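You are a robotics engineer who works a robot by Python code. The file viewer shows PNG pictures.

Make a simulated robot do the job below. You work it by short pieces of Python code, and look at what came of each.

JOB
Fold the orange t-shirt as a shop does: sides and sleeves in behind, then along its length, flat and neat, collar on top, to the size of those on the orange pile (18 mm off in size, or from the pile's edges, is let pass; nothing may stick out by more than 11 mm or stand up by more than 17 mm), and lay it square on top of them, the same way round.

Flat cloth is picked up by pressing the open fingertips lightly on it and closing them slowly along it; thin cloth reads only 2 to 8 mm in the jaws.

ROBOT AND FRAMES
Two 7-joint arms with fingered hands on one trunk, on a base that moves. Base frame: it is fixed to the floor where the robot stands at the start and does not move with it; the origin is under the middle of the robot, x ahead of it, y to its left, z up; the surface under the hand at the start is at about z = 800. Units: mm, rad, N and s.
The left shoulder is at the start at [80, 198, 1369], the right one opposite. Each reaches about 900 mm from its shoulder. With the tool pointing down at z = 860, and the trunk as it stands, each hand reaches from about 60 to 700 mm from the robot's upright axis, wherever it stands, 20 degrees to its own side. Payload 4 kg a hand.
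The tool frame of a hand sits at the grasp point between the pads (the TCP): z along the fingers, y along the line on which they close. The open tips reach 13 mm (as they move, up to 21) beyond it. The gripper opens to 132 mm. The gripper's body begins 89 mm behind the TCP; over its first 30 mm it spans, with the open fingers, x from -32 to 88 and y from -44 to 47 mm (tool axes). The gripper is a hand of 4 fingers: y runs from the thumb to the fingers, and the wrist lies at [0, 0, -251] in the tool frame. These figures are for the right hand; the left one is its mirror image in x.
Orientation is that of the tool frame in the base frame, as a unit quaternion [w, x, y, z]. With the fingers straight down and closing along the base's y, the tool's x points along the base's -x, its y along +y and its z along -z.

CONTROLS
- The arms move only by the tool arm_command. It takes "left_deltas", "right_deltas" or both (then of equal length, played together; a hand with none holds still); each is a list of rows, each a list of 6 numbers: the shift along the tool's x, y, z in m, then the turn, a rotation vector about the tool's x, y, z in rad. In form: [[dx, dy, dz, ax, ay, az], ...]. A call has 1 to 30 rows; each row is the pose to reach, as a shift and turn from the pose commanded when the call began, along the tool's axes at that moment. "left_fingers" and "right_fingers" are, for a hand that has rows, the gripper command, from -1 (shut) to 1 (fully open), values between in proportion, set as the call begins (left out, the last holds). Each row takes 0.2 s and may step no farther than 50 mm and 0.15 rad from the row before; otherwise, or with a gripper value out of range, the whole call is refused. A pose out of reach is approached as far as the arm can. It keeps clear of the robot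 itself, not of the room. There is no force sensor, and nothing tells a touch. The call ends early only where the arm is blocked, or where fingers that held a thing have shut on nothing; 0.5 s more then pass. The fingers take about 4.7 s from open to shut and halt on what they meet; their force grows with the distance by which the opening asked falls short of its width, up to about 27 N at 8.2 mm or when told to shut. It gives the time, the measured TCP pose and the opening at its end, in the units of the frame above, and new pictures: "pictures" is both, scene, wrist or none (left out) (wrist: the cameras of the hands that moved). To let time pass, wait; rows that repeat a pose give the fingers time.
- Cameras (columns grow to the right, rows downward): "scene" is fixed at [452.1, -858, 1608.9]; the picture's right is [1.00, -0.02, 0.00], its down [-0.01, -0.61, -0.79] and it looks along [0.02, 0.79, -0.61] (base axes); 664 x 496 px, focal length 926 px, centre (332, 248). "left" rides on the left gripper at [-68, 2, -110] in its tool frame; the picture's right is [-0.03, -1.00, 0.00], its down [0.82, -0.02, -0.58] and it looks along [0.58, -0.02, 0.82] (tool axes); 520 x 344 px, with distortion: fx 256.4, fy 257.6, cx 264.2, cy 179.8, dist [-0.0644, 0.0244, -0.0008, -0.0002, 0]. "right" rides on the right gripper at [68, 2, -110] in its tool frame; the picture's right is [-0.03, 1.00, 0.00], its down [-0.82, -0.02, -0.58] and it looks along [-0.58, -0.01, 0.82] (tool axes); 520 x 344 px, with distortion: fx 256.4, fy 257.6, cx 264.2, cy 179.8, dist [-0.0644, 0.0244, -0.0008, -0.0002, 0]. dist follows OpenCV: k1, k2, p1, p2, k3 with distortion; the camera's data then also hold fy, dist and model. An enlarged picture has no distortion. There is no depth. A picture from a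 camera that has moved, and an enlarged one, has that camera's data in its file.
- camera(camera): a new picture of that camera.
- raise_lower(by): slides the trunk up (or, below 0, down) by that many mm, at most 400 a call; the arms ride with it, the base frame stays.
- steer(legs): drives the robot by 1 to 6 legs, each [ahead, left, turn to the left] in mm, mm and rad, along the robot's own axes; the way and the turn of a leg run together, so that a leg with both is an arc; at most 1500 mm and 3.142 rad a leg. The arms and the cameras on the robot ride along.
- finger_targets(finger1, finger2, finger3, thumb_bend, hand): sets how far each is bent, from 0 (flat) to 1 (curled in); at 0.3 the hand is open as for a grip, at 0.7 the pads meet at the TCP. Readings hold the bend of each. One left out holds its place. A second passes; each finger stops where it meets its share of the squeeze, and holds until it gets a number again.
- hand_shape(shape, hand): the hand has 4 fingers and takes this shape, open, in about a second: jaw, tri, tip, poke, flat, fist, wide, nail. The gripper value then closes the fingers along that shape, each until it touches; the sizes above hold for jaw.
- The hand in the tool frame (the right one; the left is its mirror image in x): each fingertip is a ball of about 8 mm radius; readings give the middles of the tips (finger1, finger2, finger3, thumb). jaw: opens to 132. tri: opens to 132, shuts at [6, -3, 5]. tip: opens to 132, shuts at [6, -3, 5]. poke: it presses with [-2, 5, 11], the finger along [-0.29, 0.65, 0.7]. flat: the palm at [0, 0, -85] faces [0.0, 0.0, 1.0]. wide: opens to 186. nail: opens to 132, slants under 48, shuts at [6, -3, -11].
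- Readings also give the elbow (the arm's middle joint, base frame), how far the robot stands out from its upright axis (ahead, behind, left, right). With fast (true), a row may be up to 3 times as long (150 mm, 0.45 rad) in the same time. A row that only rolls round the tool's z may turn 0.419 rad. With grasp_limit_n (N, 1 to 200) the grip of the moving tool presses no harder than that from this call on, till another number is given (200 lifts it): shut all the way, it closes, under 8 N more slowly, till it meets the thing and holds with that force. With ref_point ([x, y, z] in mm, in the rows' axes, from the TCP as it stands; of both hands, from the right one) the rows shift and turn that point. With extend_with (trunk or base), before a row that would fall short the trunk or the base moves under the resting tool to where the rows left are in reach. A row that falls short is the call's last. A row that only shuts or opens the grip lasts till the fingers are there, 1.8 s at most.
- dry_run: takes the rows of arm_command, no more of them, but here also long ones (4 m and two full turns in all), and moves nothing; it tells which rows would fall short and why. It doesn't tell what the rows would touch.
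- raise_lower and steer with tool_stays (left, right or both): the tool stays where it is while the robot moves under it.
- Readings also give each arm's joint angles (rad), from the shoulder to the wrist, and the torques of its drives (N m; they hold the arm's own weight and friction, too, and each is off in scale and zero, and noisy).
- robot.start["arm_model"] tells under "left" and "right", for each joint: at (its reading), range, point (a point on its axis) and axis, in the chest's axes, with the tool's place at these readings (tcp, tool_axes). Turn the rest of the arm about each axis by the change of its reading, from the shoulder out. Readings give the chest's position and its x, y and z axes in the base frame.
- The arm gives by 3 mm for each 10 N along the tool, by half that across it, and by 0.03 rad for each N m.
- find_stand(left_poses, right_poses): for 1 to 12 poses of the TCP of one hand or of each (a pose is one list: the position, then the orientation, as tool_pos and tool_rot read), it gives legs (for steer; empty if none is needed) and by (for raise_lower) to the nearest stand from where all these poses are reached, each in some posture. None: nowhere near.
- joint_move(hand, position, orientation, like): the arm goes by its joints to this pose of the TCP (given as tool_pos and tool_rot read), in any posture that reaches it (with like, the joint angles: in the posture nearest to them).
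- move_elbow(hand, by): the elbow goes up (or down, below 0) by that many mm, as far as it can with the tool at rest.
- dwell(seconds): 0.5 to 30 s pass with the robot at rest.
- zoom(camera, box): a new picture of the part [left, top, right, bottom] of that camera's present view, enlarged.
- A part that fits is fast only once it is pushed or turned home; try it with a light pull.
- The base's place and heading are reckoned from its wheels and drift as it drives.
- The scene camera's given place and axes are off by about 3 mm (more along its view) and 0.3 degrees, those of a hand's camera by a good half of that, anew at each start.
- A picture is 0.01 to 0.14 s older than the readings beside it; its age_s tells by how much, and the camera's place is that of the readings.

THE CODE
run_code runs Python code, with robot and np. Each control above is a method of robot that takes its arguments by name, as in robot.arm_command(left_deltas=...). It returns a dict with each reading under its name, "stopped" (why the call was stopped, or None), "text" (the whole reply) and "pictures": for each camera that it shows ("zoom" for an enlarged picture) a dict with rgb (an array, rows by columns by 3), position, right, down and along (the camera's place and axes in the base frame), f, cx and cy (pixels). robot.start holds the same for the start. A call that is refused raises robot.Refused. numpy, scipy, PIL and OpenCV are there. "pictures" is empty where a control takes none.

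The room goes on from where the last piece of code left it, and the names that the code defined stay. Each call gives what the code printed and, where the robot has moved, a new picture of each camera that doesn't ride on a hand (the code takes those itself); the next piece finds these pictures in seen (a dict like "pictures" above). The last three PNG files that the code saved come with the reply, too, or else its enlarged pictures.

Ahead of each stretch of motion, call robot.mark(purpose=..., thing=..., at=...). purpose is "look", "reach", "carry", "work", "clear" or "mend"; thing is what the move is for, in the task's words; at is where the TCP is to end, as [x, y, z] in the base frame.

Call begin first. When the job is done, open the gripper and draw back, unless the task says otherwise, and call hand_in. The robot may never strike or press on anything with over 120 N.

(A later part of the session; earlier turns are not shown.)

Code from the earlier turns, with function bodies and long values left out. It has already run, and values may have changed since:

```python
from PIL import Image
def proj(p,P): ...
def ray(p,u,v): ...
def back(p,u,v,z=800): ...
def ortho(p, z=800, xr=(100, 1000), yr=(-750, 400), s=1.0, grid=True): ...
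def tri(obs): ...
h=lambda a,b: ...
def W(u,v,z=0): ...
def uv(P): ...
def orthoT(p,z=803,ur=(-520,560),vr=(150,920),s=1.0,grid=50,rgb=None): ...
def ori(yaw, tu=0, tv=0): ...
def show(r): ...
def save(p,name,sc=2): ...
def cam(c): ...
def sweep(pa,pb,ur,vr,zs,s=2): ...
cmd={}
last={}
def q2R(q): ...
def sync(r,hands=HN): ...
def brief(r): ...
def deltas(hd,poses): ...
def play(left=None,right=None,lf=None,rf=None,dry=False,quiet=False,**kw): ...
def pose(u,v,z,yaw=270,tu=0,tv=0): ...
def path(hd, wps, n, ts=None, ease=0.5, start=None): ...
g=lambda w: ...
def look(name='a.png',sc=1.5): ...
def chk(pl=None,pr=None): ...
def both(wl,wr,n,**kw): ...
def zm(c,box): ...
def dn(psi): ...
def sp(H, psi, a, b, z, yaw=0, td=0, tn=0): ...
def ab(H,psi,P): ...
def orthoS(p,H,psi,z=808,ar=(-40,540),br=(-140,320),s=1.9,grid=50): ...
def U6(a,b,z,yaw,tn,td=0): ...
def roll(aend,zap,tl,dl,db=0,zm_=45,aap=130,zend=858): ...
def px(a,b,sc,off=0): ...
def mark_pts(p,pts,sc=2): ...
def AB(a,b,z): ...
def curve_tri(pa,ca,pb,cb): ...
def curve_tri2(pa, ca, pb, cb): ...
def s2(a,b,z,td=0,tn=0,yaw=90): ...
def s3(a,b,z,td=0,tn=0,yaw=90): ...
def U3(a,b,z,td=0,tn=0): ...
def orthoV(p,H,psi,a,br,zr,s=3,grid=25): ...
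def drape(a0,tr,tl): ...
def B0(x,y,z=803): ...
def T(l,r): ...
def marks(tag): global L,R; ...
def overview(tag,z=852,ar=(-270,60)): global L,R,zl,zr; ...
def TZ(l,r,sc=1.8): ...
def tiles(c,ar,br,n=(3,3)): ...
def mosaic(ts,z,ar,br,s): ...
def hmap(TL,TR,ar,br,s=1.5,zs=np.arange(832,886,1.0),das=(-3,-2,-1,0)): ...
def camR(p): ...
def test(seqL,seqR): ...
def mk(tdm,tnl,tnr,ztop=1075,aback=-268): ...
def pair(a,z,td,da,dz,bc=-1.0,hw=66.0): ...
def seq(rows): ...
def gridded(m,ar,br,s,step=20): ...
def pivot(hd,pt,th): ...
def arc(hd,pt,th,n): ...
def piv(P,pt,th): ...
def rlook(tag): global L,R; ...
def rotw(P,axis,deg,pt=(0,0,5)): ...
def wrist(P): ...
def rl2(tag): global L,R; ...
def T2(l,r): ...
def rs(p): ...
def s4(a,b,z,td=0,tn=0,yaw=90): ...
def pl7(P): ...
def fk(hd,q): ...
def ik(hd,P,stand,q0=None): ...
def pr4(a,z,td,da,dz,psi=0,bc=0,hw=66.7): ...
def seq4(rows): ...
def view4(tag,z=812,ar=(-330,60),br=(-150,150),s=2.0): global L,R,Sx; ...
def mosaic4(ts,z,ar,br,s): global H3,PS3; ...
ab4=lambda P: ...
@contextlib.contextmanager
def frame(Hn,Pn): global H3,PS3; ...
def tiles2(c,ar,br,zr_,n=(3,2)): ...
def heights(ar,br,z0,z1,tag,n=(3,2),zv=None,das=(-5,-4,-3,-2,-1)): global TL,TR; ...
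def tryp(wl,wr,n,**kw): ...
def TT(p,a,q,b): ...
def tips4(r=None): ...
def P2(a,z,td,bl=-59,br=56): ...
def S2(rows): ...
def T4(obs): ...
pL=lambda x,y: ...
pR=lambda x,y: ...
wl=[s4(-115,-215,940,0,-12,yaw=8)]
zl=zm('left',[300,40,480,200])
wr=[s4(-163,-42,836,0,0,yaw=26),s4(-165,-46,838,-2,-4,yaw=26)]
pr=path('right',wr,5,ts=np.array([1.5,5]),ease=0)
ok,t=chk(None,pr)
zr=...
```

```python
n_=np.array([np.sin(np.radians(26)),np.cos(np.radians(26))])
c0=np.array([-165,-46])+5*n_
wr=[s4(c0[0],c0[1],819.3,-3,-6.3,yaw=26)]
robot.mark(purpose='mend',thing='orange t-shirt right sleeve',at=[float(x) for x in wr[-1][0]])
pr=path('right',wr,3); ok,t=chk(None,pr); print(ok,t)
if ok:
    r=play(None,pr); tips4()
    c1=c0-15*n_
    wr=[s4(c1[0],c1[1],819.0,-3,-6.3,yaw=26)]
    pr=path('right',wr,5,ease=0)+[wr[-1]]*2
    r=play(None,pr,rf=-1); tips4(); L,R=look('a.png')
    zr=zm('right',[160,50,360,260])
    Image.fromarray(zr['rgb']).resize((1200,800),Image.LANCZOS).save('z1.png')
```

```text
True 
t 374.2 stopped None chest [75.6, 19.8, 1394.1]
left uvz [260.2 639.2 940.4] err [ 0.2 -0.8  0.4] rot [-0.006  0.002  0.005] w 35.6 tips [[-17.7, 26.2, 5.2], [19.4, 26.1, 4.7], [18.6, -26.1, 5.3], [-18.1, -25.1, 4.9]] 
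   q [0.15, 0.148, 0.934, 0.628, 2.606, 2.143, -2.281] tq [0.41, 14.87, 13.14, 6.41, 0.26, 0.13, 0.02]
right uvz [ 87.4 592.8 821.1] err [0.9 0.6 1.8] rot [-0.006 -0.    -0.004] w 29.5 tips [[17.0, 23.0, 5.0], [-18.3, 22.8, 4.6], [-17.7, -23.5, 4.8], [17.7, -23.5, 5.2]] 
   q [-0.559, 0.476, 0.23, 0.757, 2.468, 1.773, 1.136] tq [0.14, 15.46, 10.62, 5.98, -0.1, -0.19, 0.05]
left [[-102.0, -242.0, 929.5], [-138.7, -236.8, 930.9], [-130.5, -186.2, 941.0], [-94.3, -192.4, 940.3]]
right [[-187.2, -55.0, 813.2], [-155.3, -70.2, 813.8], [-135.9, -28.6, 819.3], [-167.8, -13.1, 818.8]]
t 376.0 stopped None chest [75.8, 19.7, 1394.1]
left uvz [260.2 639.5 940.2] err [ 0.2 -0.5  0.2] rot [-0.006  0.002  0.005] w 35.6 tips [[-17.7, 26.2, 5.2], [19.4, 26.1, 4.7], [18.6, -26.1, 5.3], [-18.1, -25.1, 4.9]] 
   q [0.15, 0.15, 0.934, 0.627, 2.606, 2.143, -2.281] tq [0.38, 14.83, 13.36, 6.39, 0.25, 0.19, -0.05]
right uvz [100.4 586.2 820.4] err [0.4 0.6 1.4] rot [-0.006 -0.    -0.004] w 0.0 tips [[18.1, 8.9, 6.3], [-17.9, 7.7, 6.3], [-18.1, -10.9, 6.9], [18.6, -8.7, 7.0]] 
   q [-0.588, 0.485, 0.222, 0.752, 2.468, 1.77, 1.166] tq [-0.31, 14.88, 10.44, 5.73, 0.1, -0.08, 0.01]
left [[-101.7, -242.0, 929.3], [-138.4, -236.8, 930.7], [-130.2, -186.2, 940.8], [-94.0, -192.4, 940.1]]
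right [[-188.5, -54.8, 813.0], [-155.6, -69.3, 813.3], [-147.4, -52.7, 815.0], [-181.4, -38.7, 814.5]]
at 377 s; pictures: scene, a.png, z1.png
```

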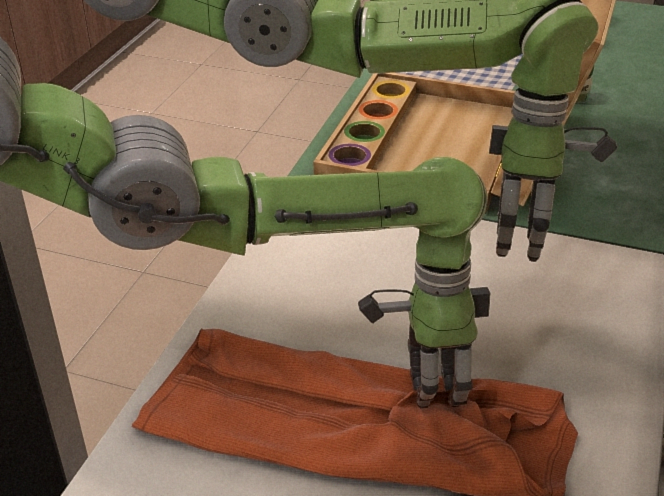

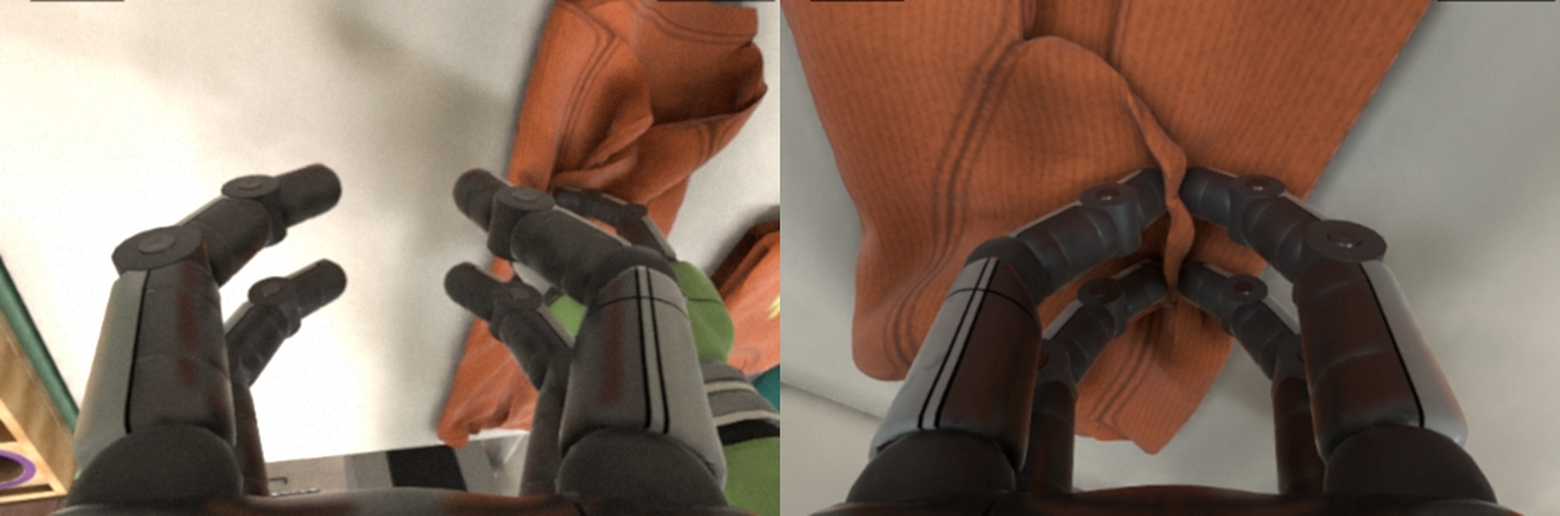

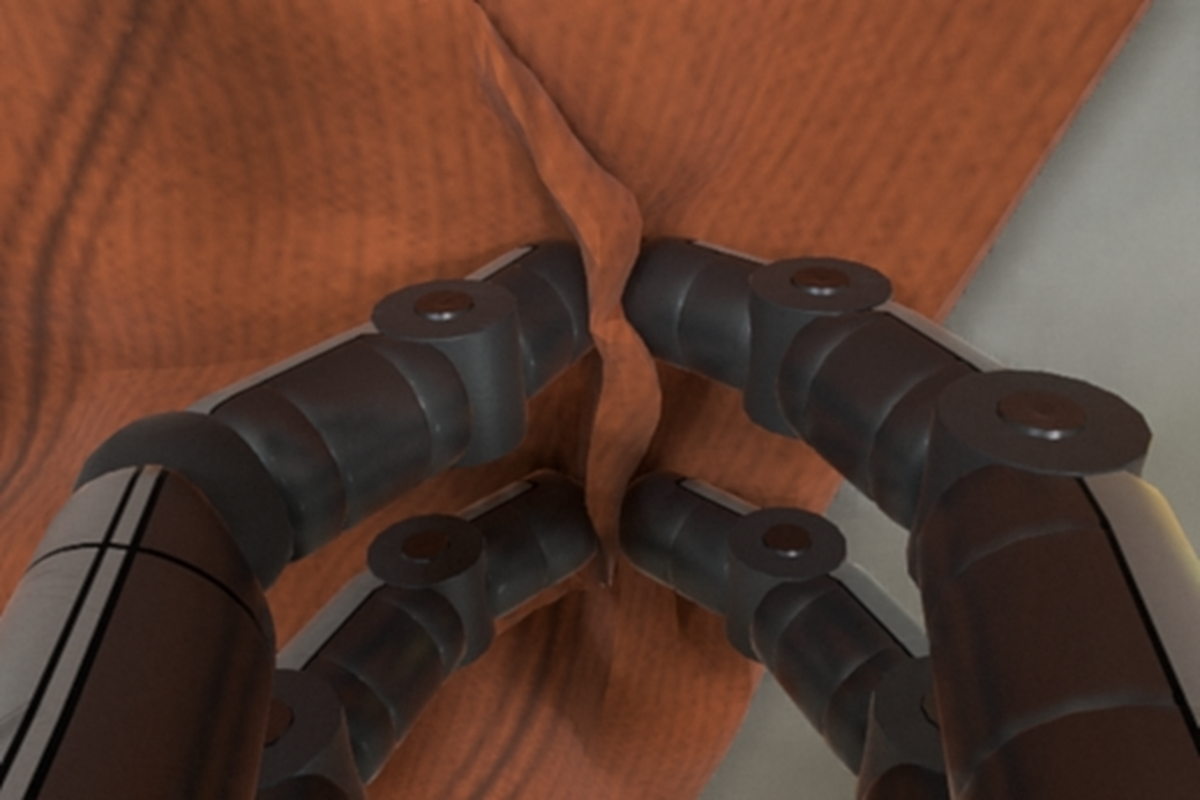

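```python
wr=[s4(-168,-48,850,0,0,yaw=25)]
robot.mark(purpose='mend',thing='orange t-shirt right sleeve',at=[float(x) for x in wr[-1][0]])
pr=path('right',wr,4); ok,t=chk(None,pr); print(ok,t)
if ok:
    r=play(None,pr); tips4(); view4('a',z=812,ar=(-300,20),s=2.0)
    zr=zm('right',[160,20,400,300])
    Image.fromarray(zr['rgb']).resize((1200,800),Image.LANCZOS).save('z1.png')
```

```text
True 
t 378.0 stopped None chest [76.5, 19.2, 1394.0]
left uvz [259.9 639.9 940.1] err [-0.1 -0.1  0.1] rot [-0.004  0.002  0.004] w 35.6 tips [[-17.7, 26.2, 5.2], [19.4, 26.1, 4.7], [18.6, -26.1, 5.3], [-18.1, -25.1, 4.9]] 
   q [0.15, 0.148, 0.934, 0.627, 2.606, 2.145, -2.283] tq [0.4, 14.14, 13.72, 6.75, 0.21, 0.21, -0.02]
right uvz [ 93.2 587.2 850.1] err [0.2 0.2 0.1] rot [ 0.001 -0.003 -0.001] w 0.0 tips [[18.1, 8.9, 6.3], [-18.0, 8.7, 6.3], [-18.0, -8.6, 6.0], [18.9, -7.4, 6.3]] 
   q [-0.517, 0.398, 0.328, 0.852, 2.52, 1.916, 1.028] tq [-0.47, 16.72, 12.44, 6.89, -0.12, 0.03, 0.02]
left [[-101.3, -241.7, 929.2], [-138.0, -236.5, 930.6], [-129.8, -186.0, 940.7], [-93.6, -192.2, 940.0]]
right [[-187.9, -48.6, 843.8], [-155.1, -63.6, 843.7], [-147.8, -47.9, 844.1], [-181.8, -33.5, 843.9]]
at 378 s; pictures: scene, a.png, ao.png, z1.png
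```

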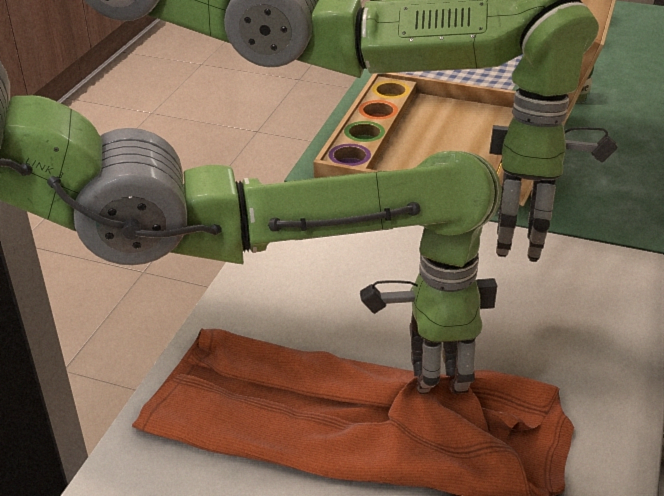

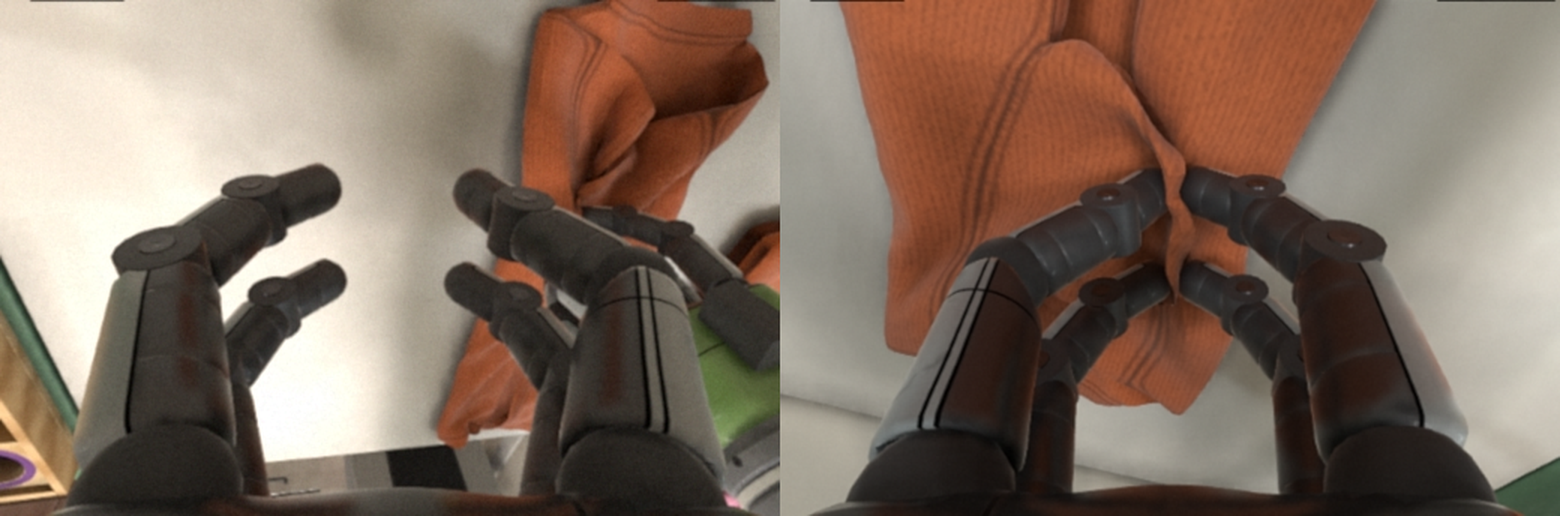

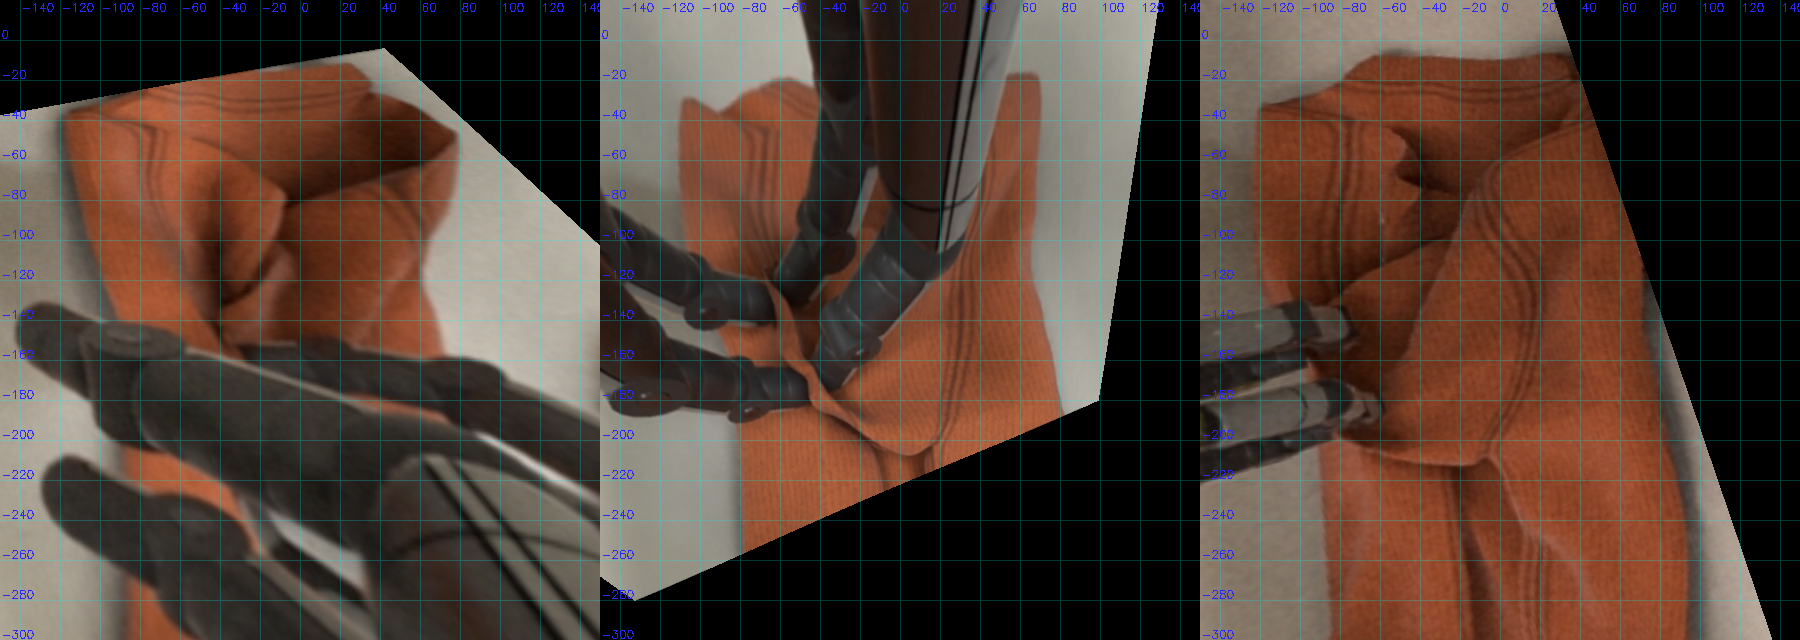

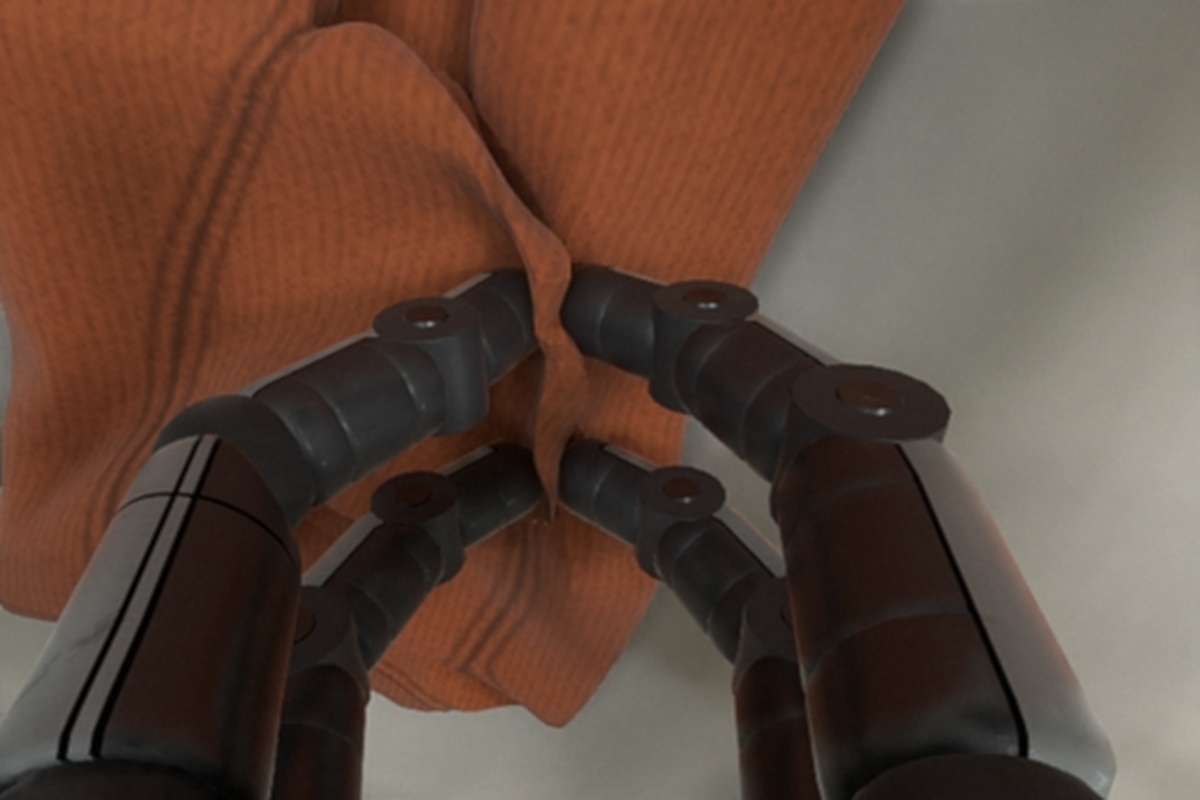

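```python
robot.mark(purpose='mend',thing='orange t-shirt right sleeve',at=[float(x) for x in cmd['right'][0]])
r=robot.finger_targets(finger1=0.655,thumb_bend=0.665,hand='right'); last.update(r); tips4(); print(r['right_bend'],r['right_fingertips'])
L,R=look('a.png')
zr=zm('right',[180,50,350,230]); Image.fromarray(zr['rgb']).resize((1200,800),Image.LANCZOS).save('z1.png')
zs=zm('scene',[370,350,530,470]); Image.fromarray(zs['rgb']).resize((1100,822),Image.LANCZOS).save('z2.png')
```

```text
left [[-101.5, -241.8, 929.3], [-138.3, -236.6, 930.7], [-130.0, -186.1, 940.8], [-93.8, -192.3, 940.1]]
right [[-191.1, -54.8, 845.6], [-155.2, -63.8, 843.9], [-147.9, -48.1, 844.3], [-177.5, -27.3, 845.5]]
[0.65, 0.7, 0.69, 0.66] [[18.4, 15.7, 4.7], [-18.0, 8.7, 6.3], [-18.0, -8.6, 6.0], [17.6, -15.0, 4.9]]
at 379 s; pictures: scene, a.png, z1.png, z2.png
```

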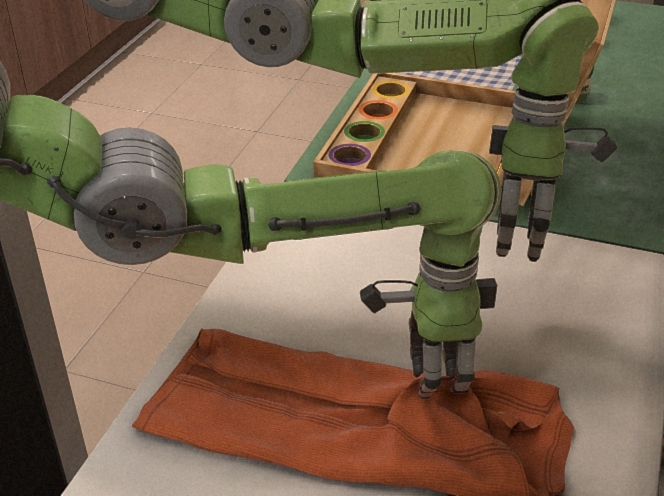

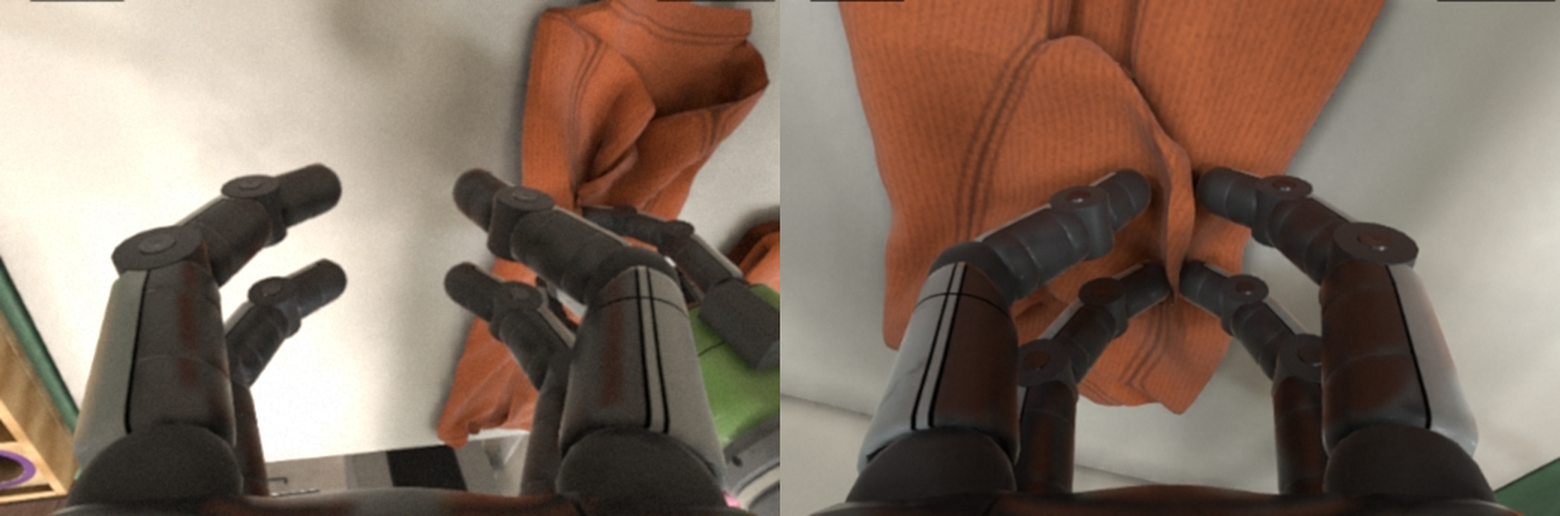

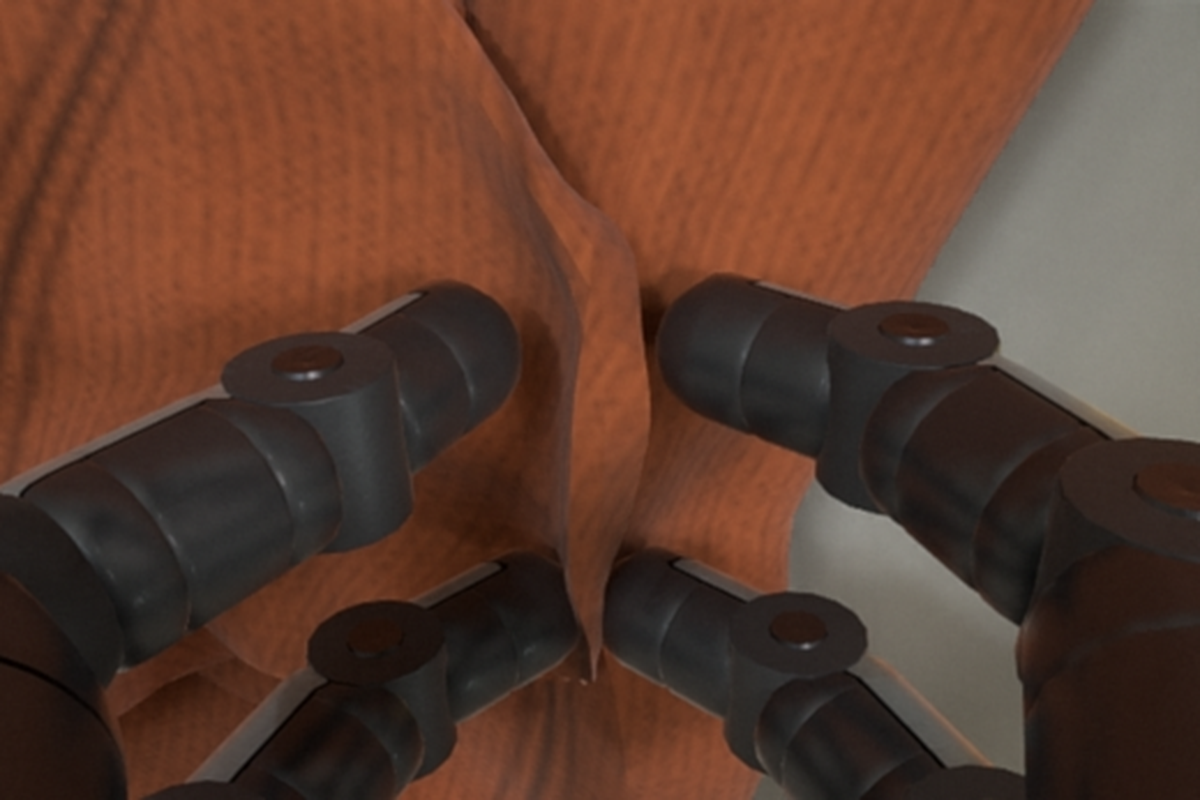

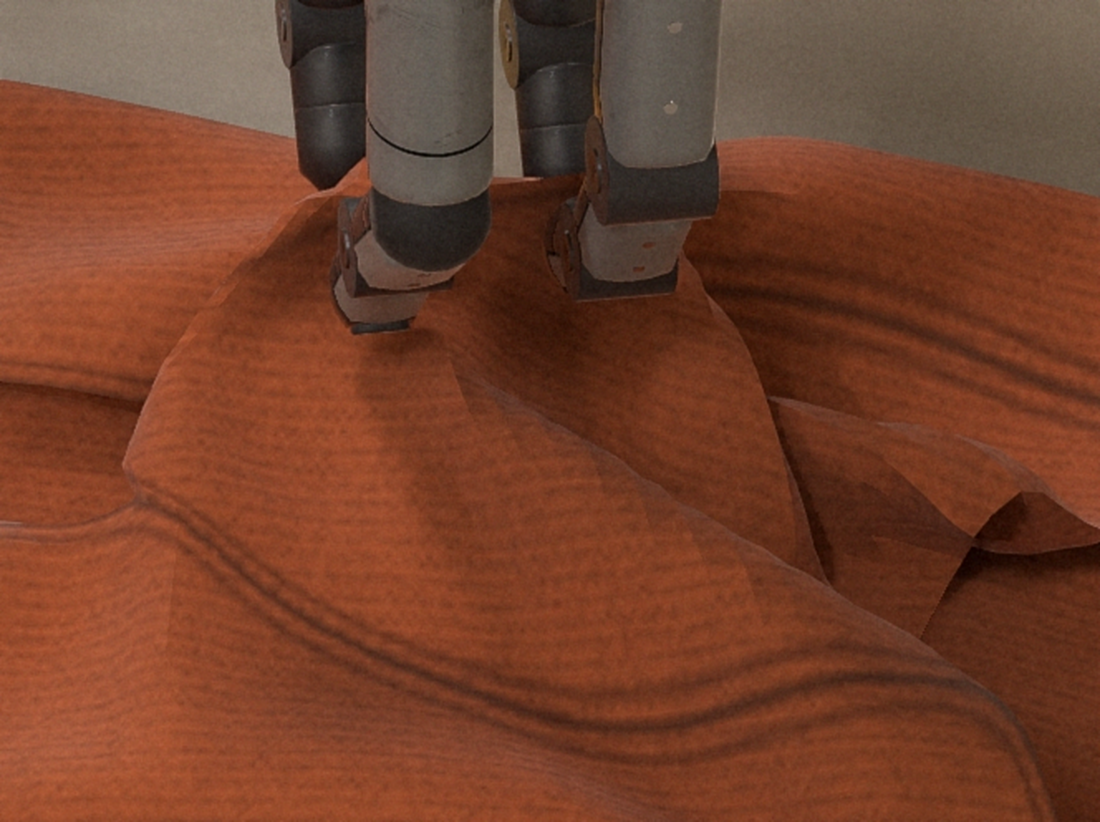

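```python
r=robot.finger_targets(finger1=0.74,thumb_bend=0.74,hand='right'); last.update(r); print(r['right_bend'],r['right_fingertips'])
zr=zm('right',[180,50,350,230]); Image.fromarray(zr['rgb']).resize((900,600),Image.LANCZOS).save('z0.png')
t=np.array(r['right_fingertips']); gap=np.linalg.norm(t[0]-t[3]); print('near gap',gap)
```

```text
[0.69, 0.7, 0.69, 0.71] [[17.9, 11.0, 3.1], [-18.0, 8.7, 6.3], [-18.0, -8.6, 6.0], [17.9, -4.9, 2.9]]
near gap 15.901257811883939
at 380 s; pictures: scene, z0.png
```

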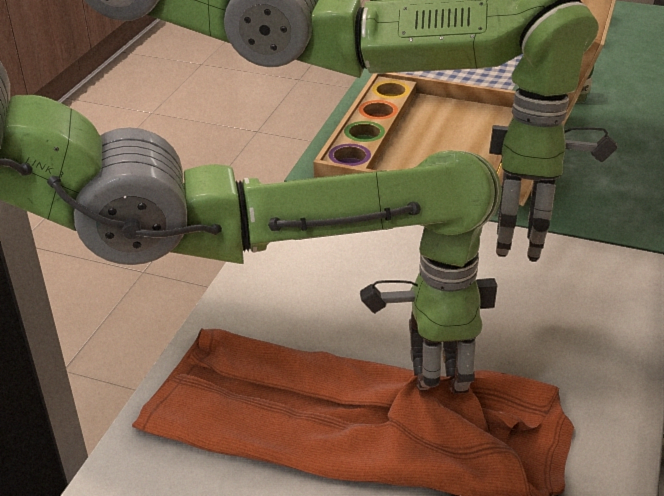

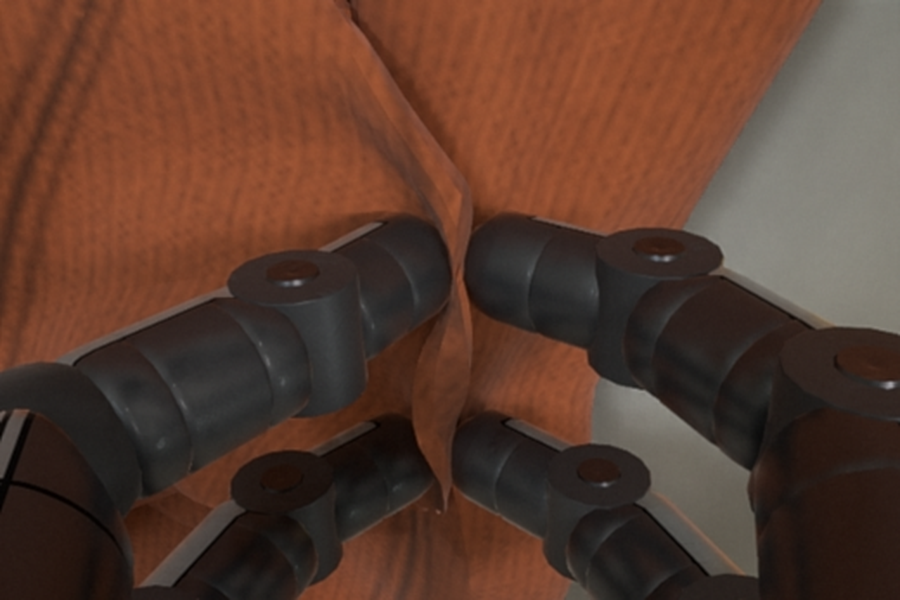

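```python
r=robot.finger_targets(finger2=0.65,finger3=0.65,hand='right'); last.update(r); print(r['right_bend'],r['right_fingertips'])
L,R=look('a.png')
zr=zm('right',[180,50,350,230]); Image.fromarray(zr['rgb']).resize((1200,800),Image.LANCZOS).save('z1.png')
zs=zm('scene',[370,350,530,470]); Image.fromarray(zs['rgb']).resize((1100,822),Image.LANCZOS).save('z2.png')
```

```text
[0.69, 0.66, 0.66, 0.71] [[17.9, 11.0, 3.1], [-17.9, 15.0, 5.0], [-18.2, -14.7, 5.1], [17.9, -4.9, 2.9]]
at 381 s; pictures: scene, a.png, z1.png, z2.png
```

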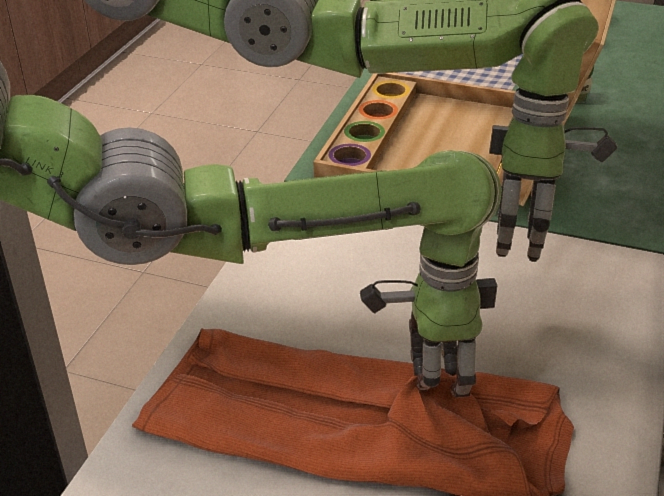

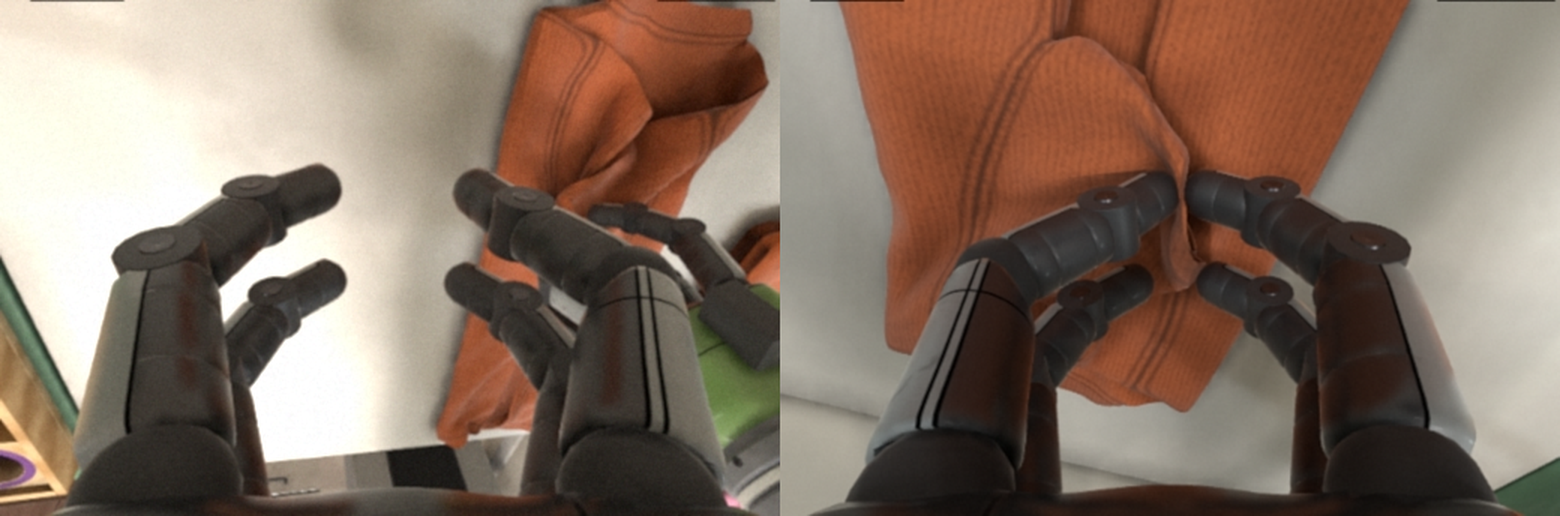

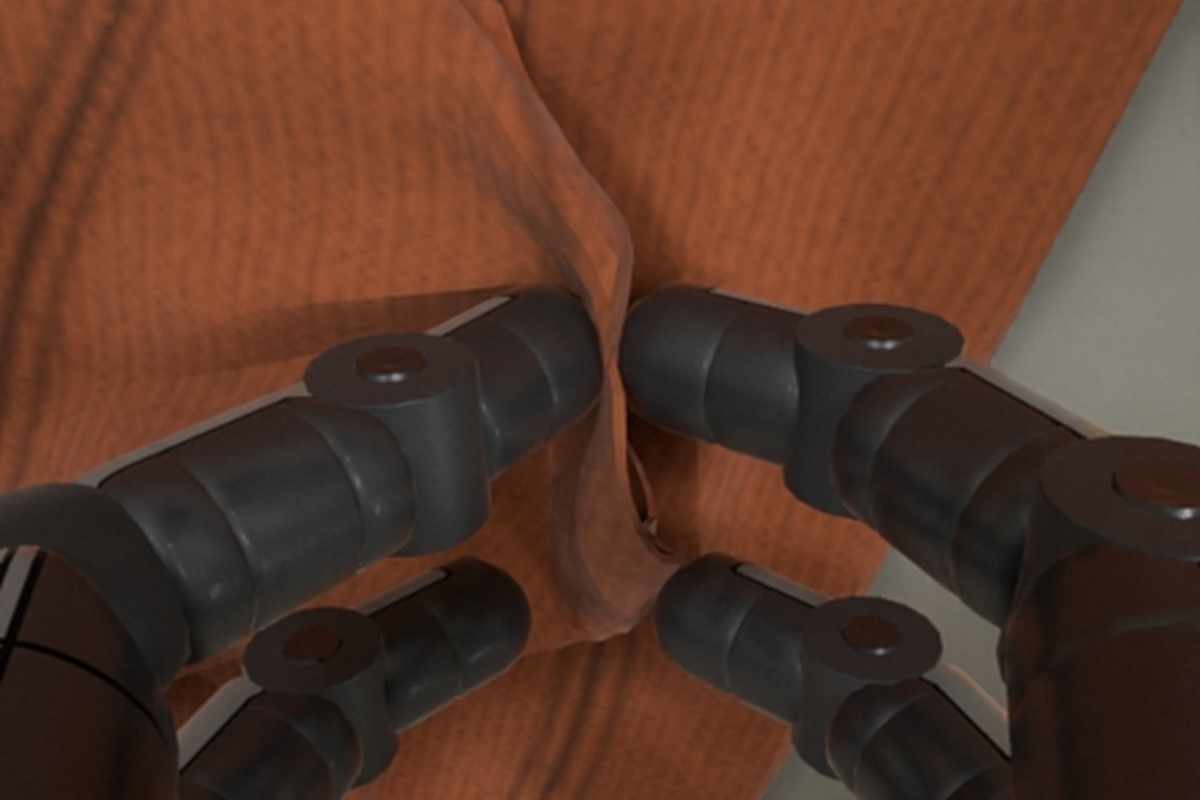

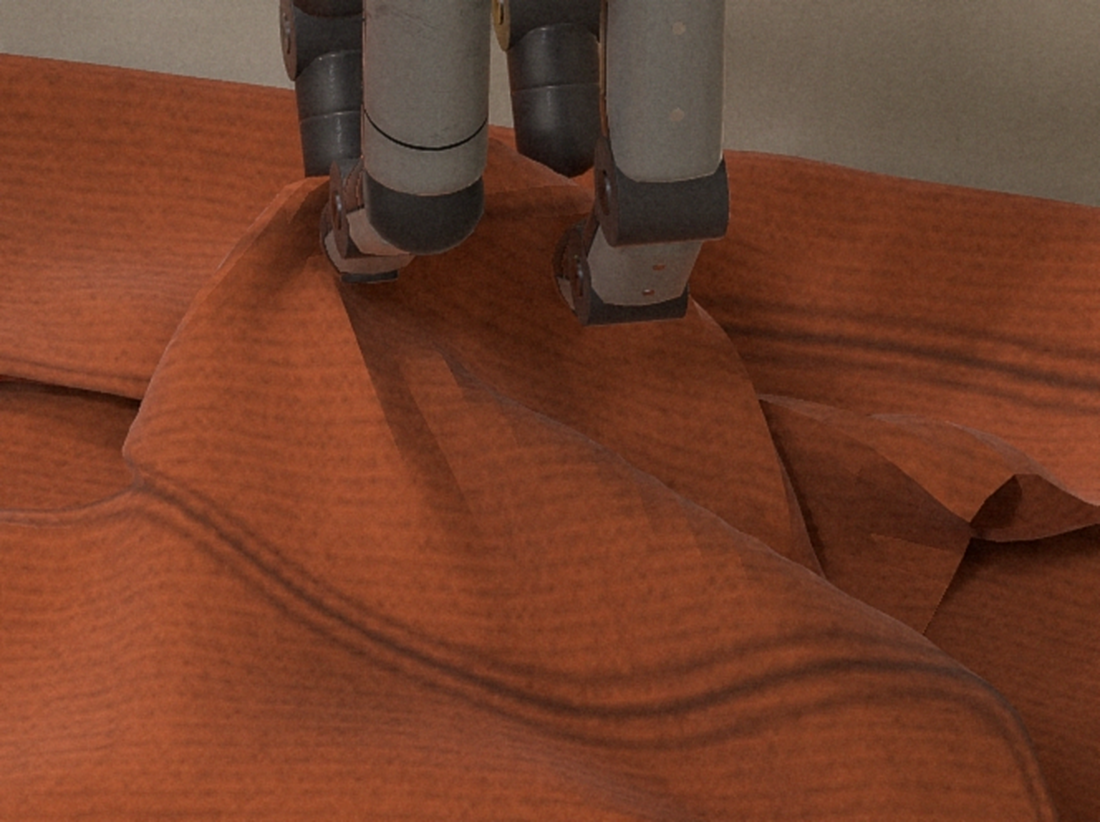

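```python
r=robot.finger_targets(finger2=0.74,finger3=0.74,hand='right'); last.update(r); print(r['right_bend'],r['right_fingertips'])
zr=zm('right',[180,50,350,230]); Image.fromarray(zr['rgb']).resize((900,600),Image.LANCZOS).save('z1.png')
wr=[s4(-165,-15,885,0,4,yaw=20),s4(-158,45,915,0,12,yaw=10),s4(-150,100,912,0,20,yaw=2)]
wl=[cmd['left'],s4(-112,-160,935,0,-11,yaw=8),s4(-108,-75,900,0,-8,yaw=8)]
robot.mark(purpose='mend',thing='orange t-shirt right sleeve',at=[float(x) for x in wr[-1][0]])
r=both(wl,wr,12,ts=np.array([3.,7,12]),ease=0.3)
tips4(); view4('a',z=812,ar=(-300,20),s=2.0)
```

```text
[0.69, 0.71, 0.71, 0.7] [[17.9, 11.0, 3.1], [-17.8, 8.0, 2.6], [-17.2, -7.6, 3.0], [17.9, -4.9, 2.9]]
t 385.7 stopped None chest [76.0, 17.7, 1394.1]
left uvz [120.2 647.5 900.2] err [0.2 0.5 0.2] rot [-0.001  0.002  0.003] w 35.6 tips [[-17.7, 26.2, 5.2], [19.4, 26.1, 4.7], [18.6, -26.1, 5.3], [-18.1, -25.1, 4.9]] 
   q [-0.161, 0.25, 0.74, 0.641, 2.639, 1.953, -1.892] tq [0.7, 15.26, 13.09, 6.31, 0.15, 0.12, -0.07]
right uvz [-55.8 605.8 912.8] err [-0.8  0.8  0.8] rot [ 0.002 -0.003  0.001] w 0.8 tips [[17.9, 11.0, 3.1], [-17.8, 8.0, 2.6], [-17.2, -7.6, 3.0], [17.9, -4.9, 2.9]] 
   q [-0.038, 0.148, 0.522, 1.122, 2.714, 2.206, 0.859] tq [-0.27, 13.13, 12.62, 7.45, 0.31, 0.18, 0.01]
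left [[-93.6, -102.7, 891.2], [-130.4, -97.4, 892.3], [-122.2, -46.3, 898.8], [-86.0, -52.5, 898.4]]
right [[-167.5, 90.0, 913.4], [-131.7, 91.8, 913.2], [-131.7, 106.3, 907.6], [-166.9, 105.0, 908.2]]
at 386 s; pictures: scene, z1.png, a.png, ao.png
```

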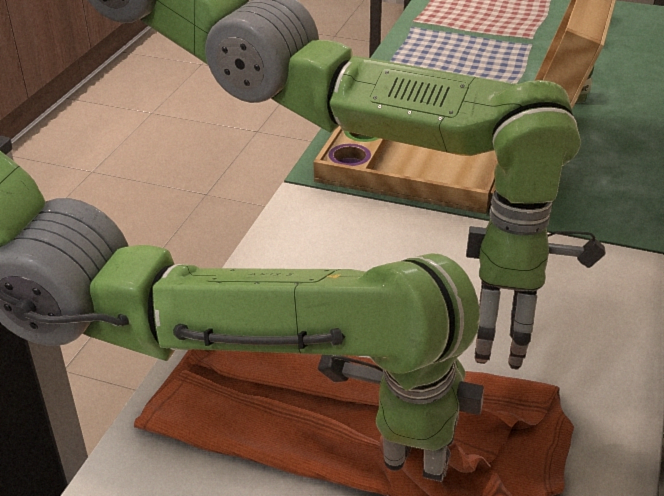

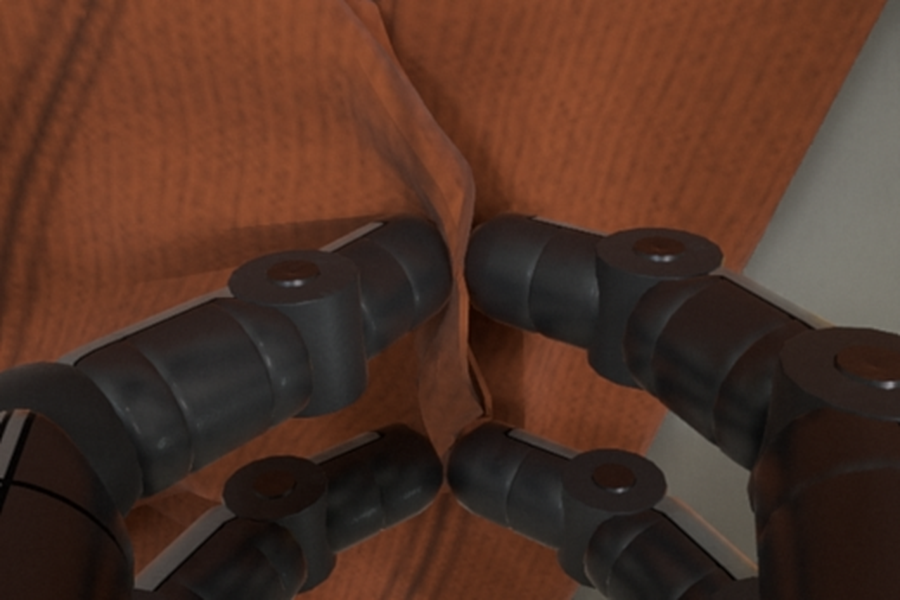

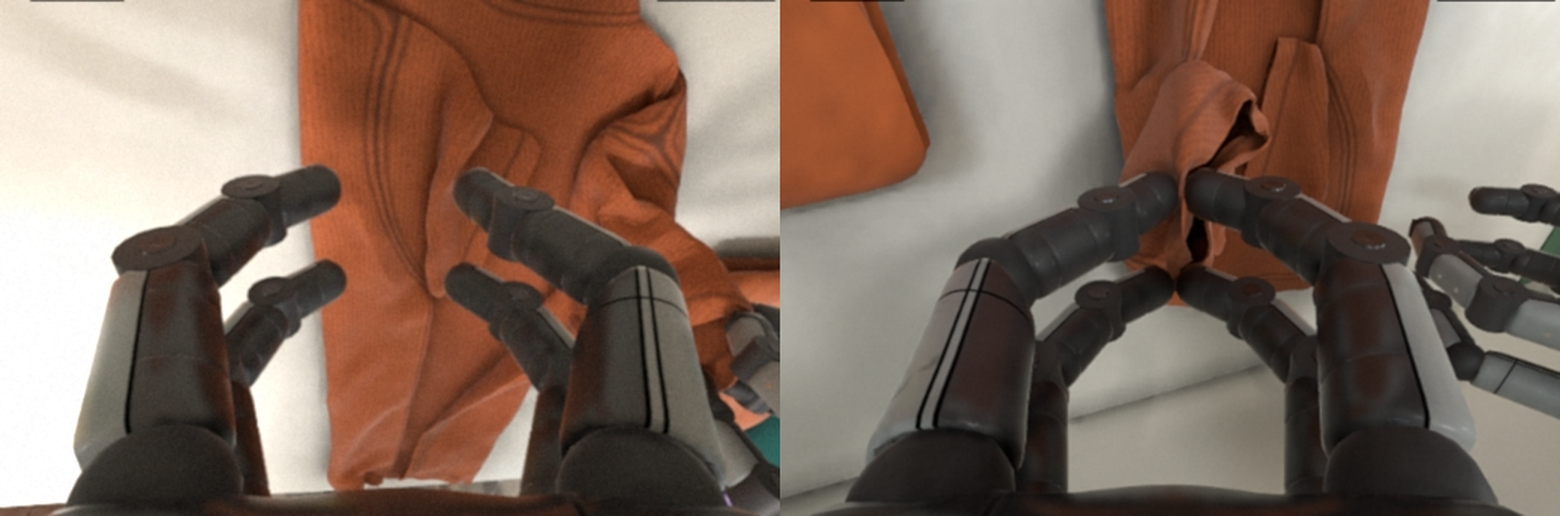

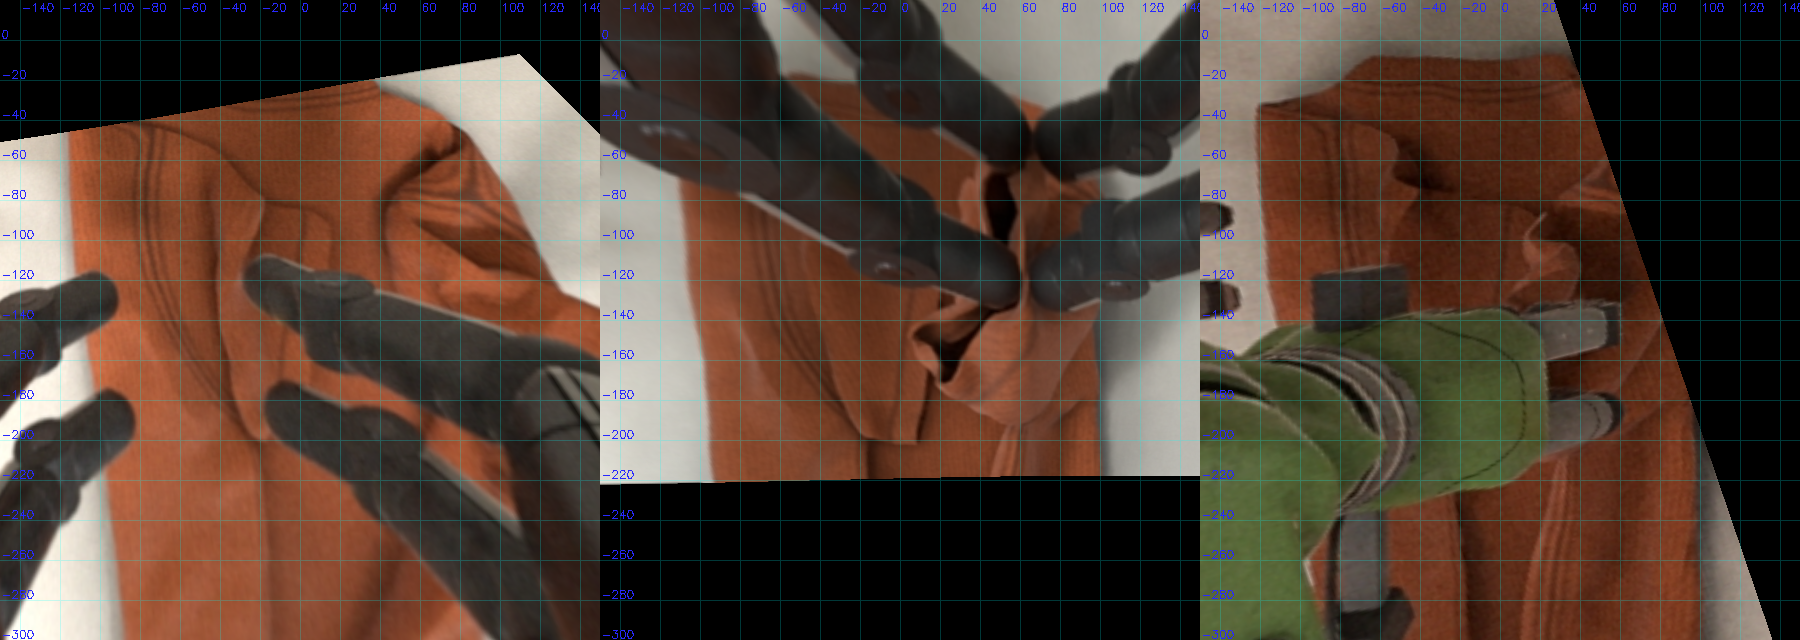

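```python
zl=zm('left',[230,10,400,215]); zr=zm('right',[290,10,420,170])
Image.fromarray(np.hstack([zl['rgb'],zr['rgb']])).resize((1872,625),Image.LANCZOS).save('z1.png')
ar,br=(-220,-30),(-120,60)
ims=[gridded(mosaic4([p],808,ar,br,4),ar,br,4) for p in (zl,zr)]
Image.fromarray(np.hstack(ims)).save('o.png')
```

```text
at 386 s; pictures: z1.png, o.png
```

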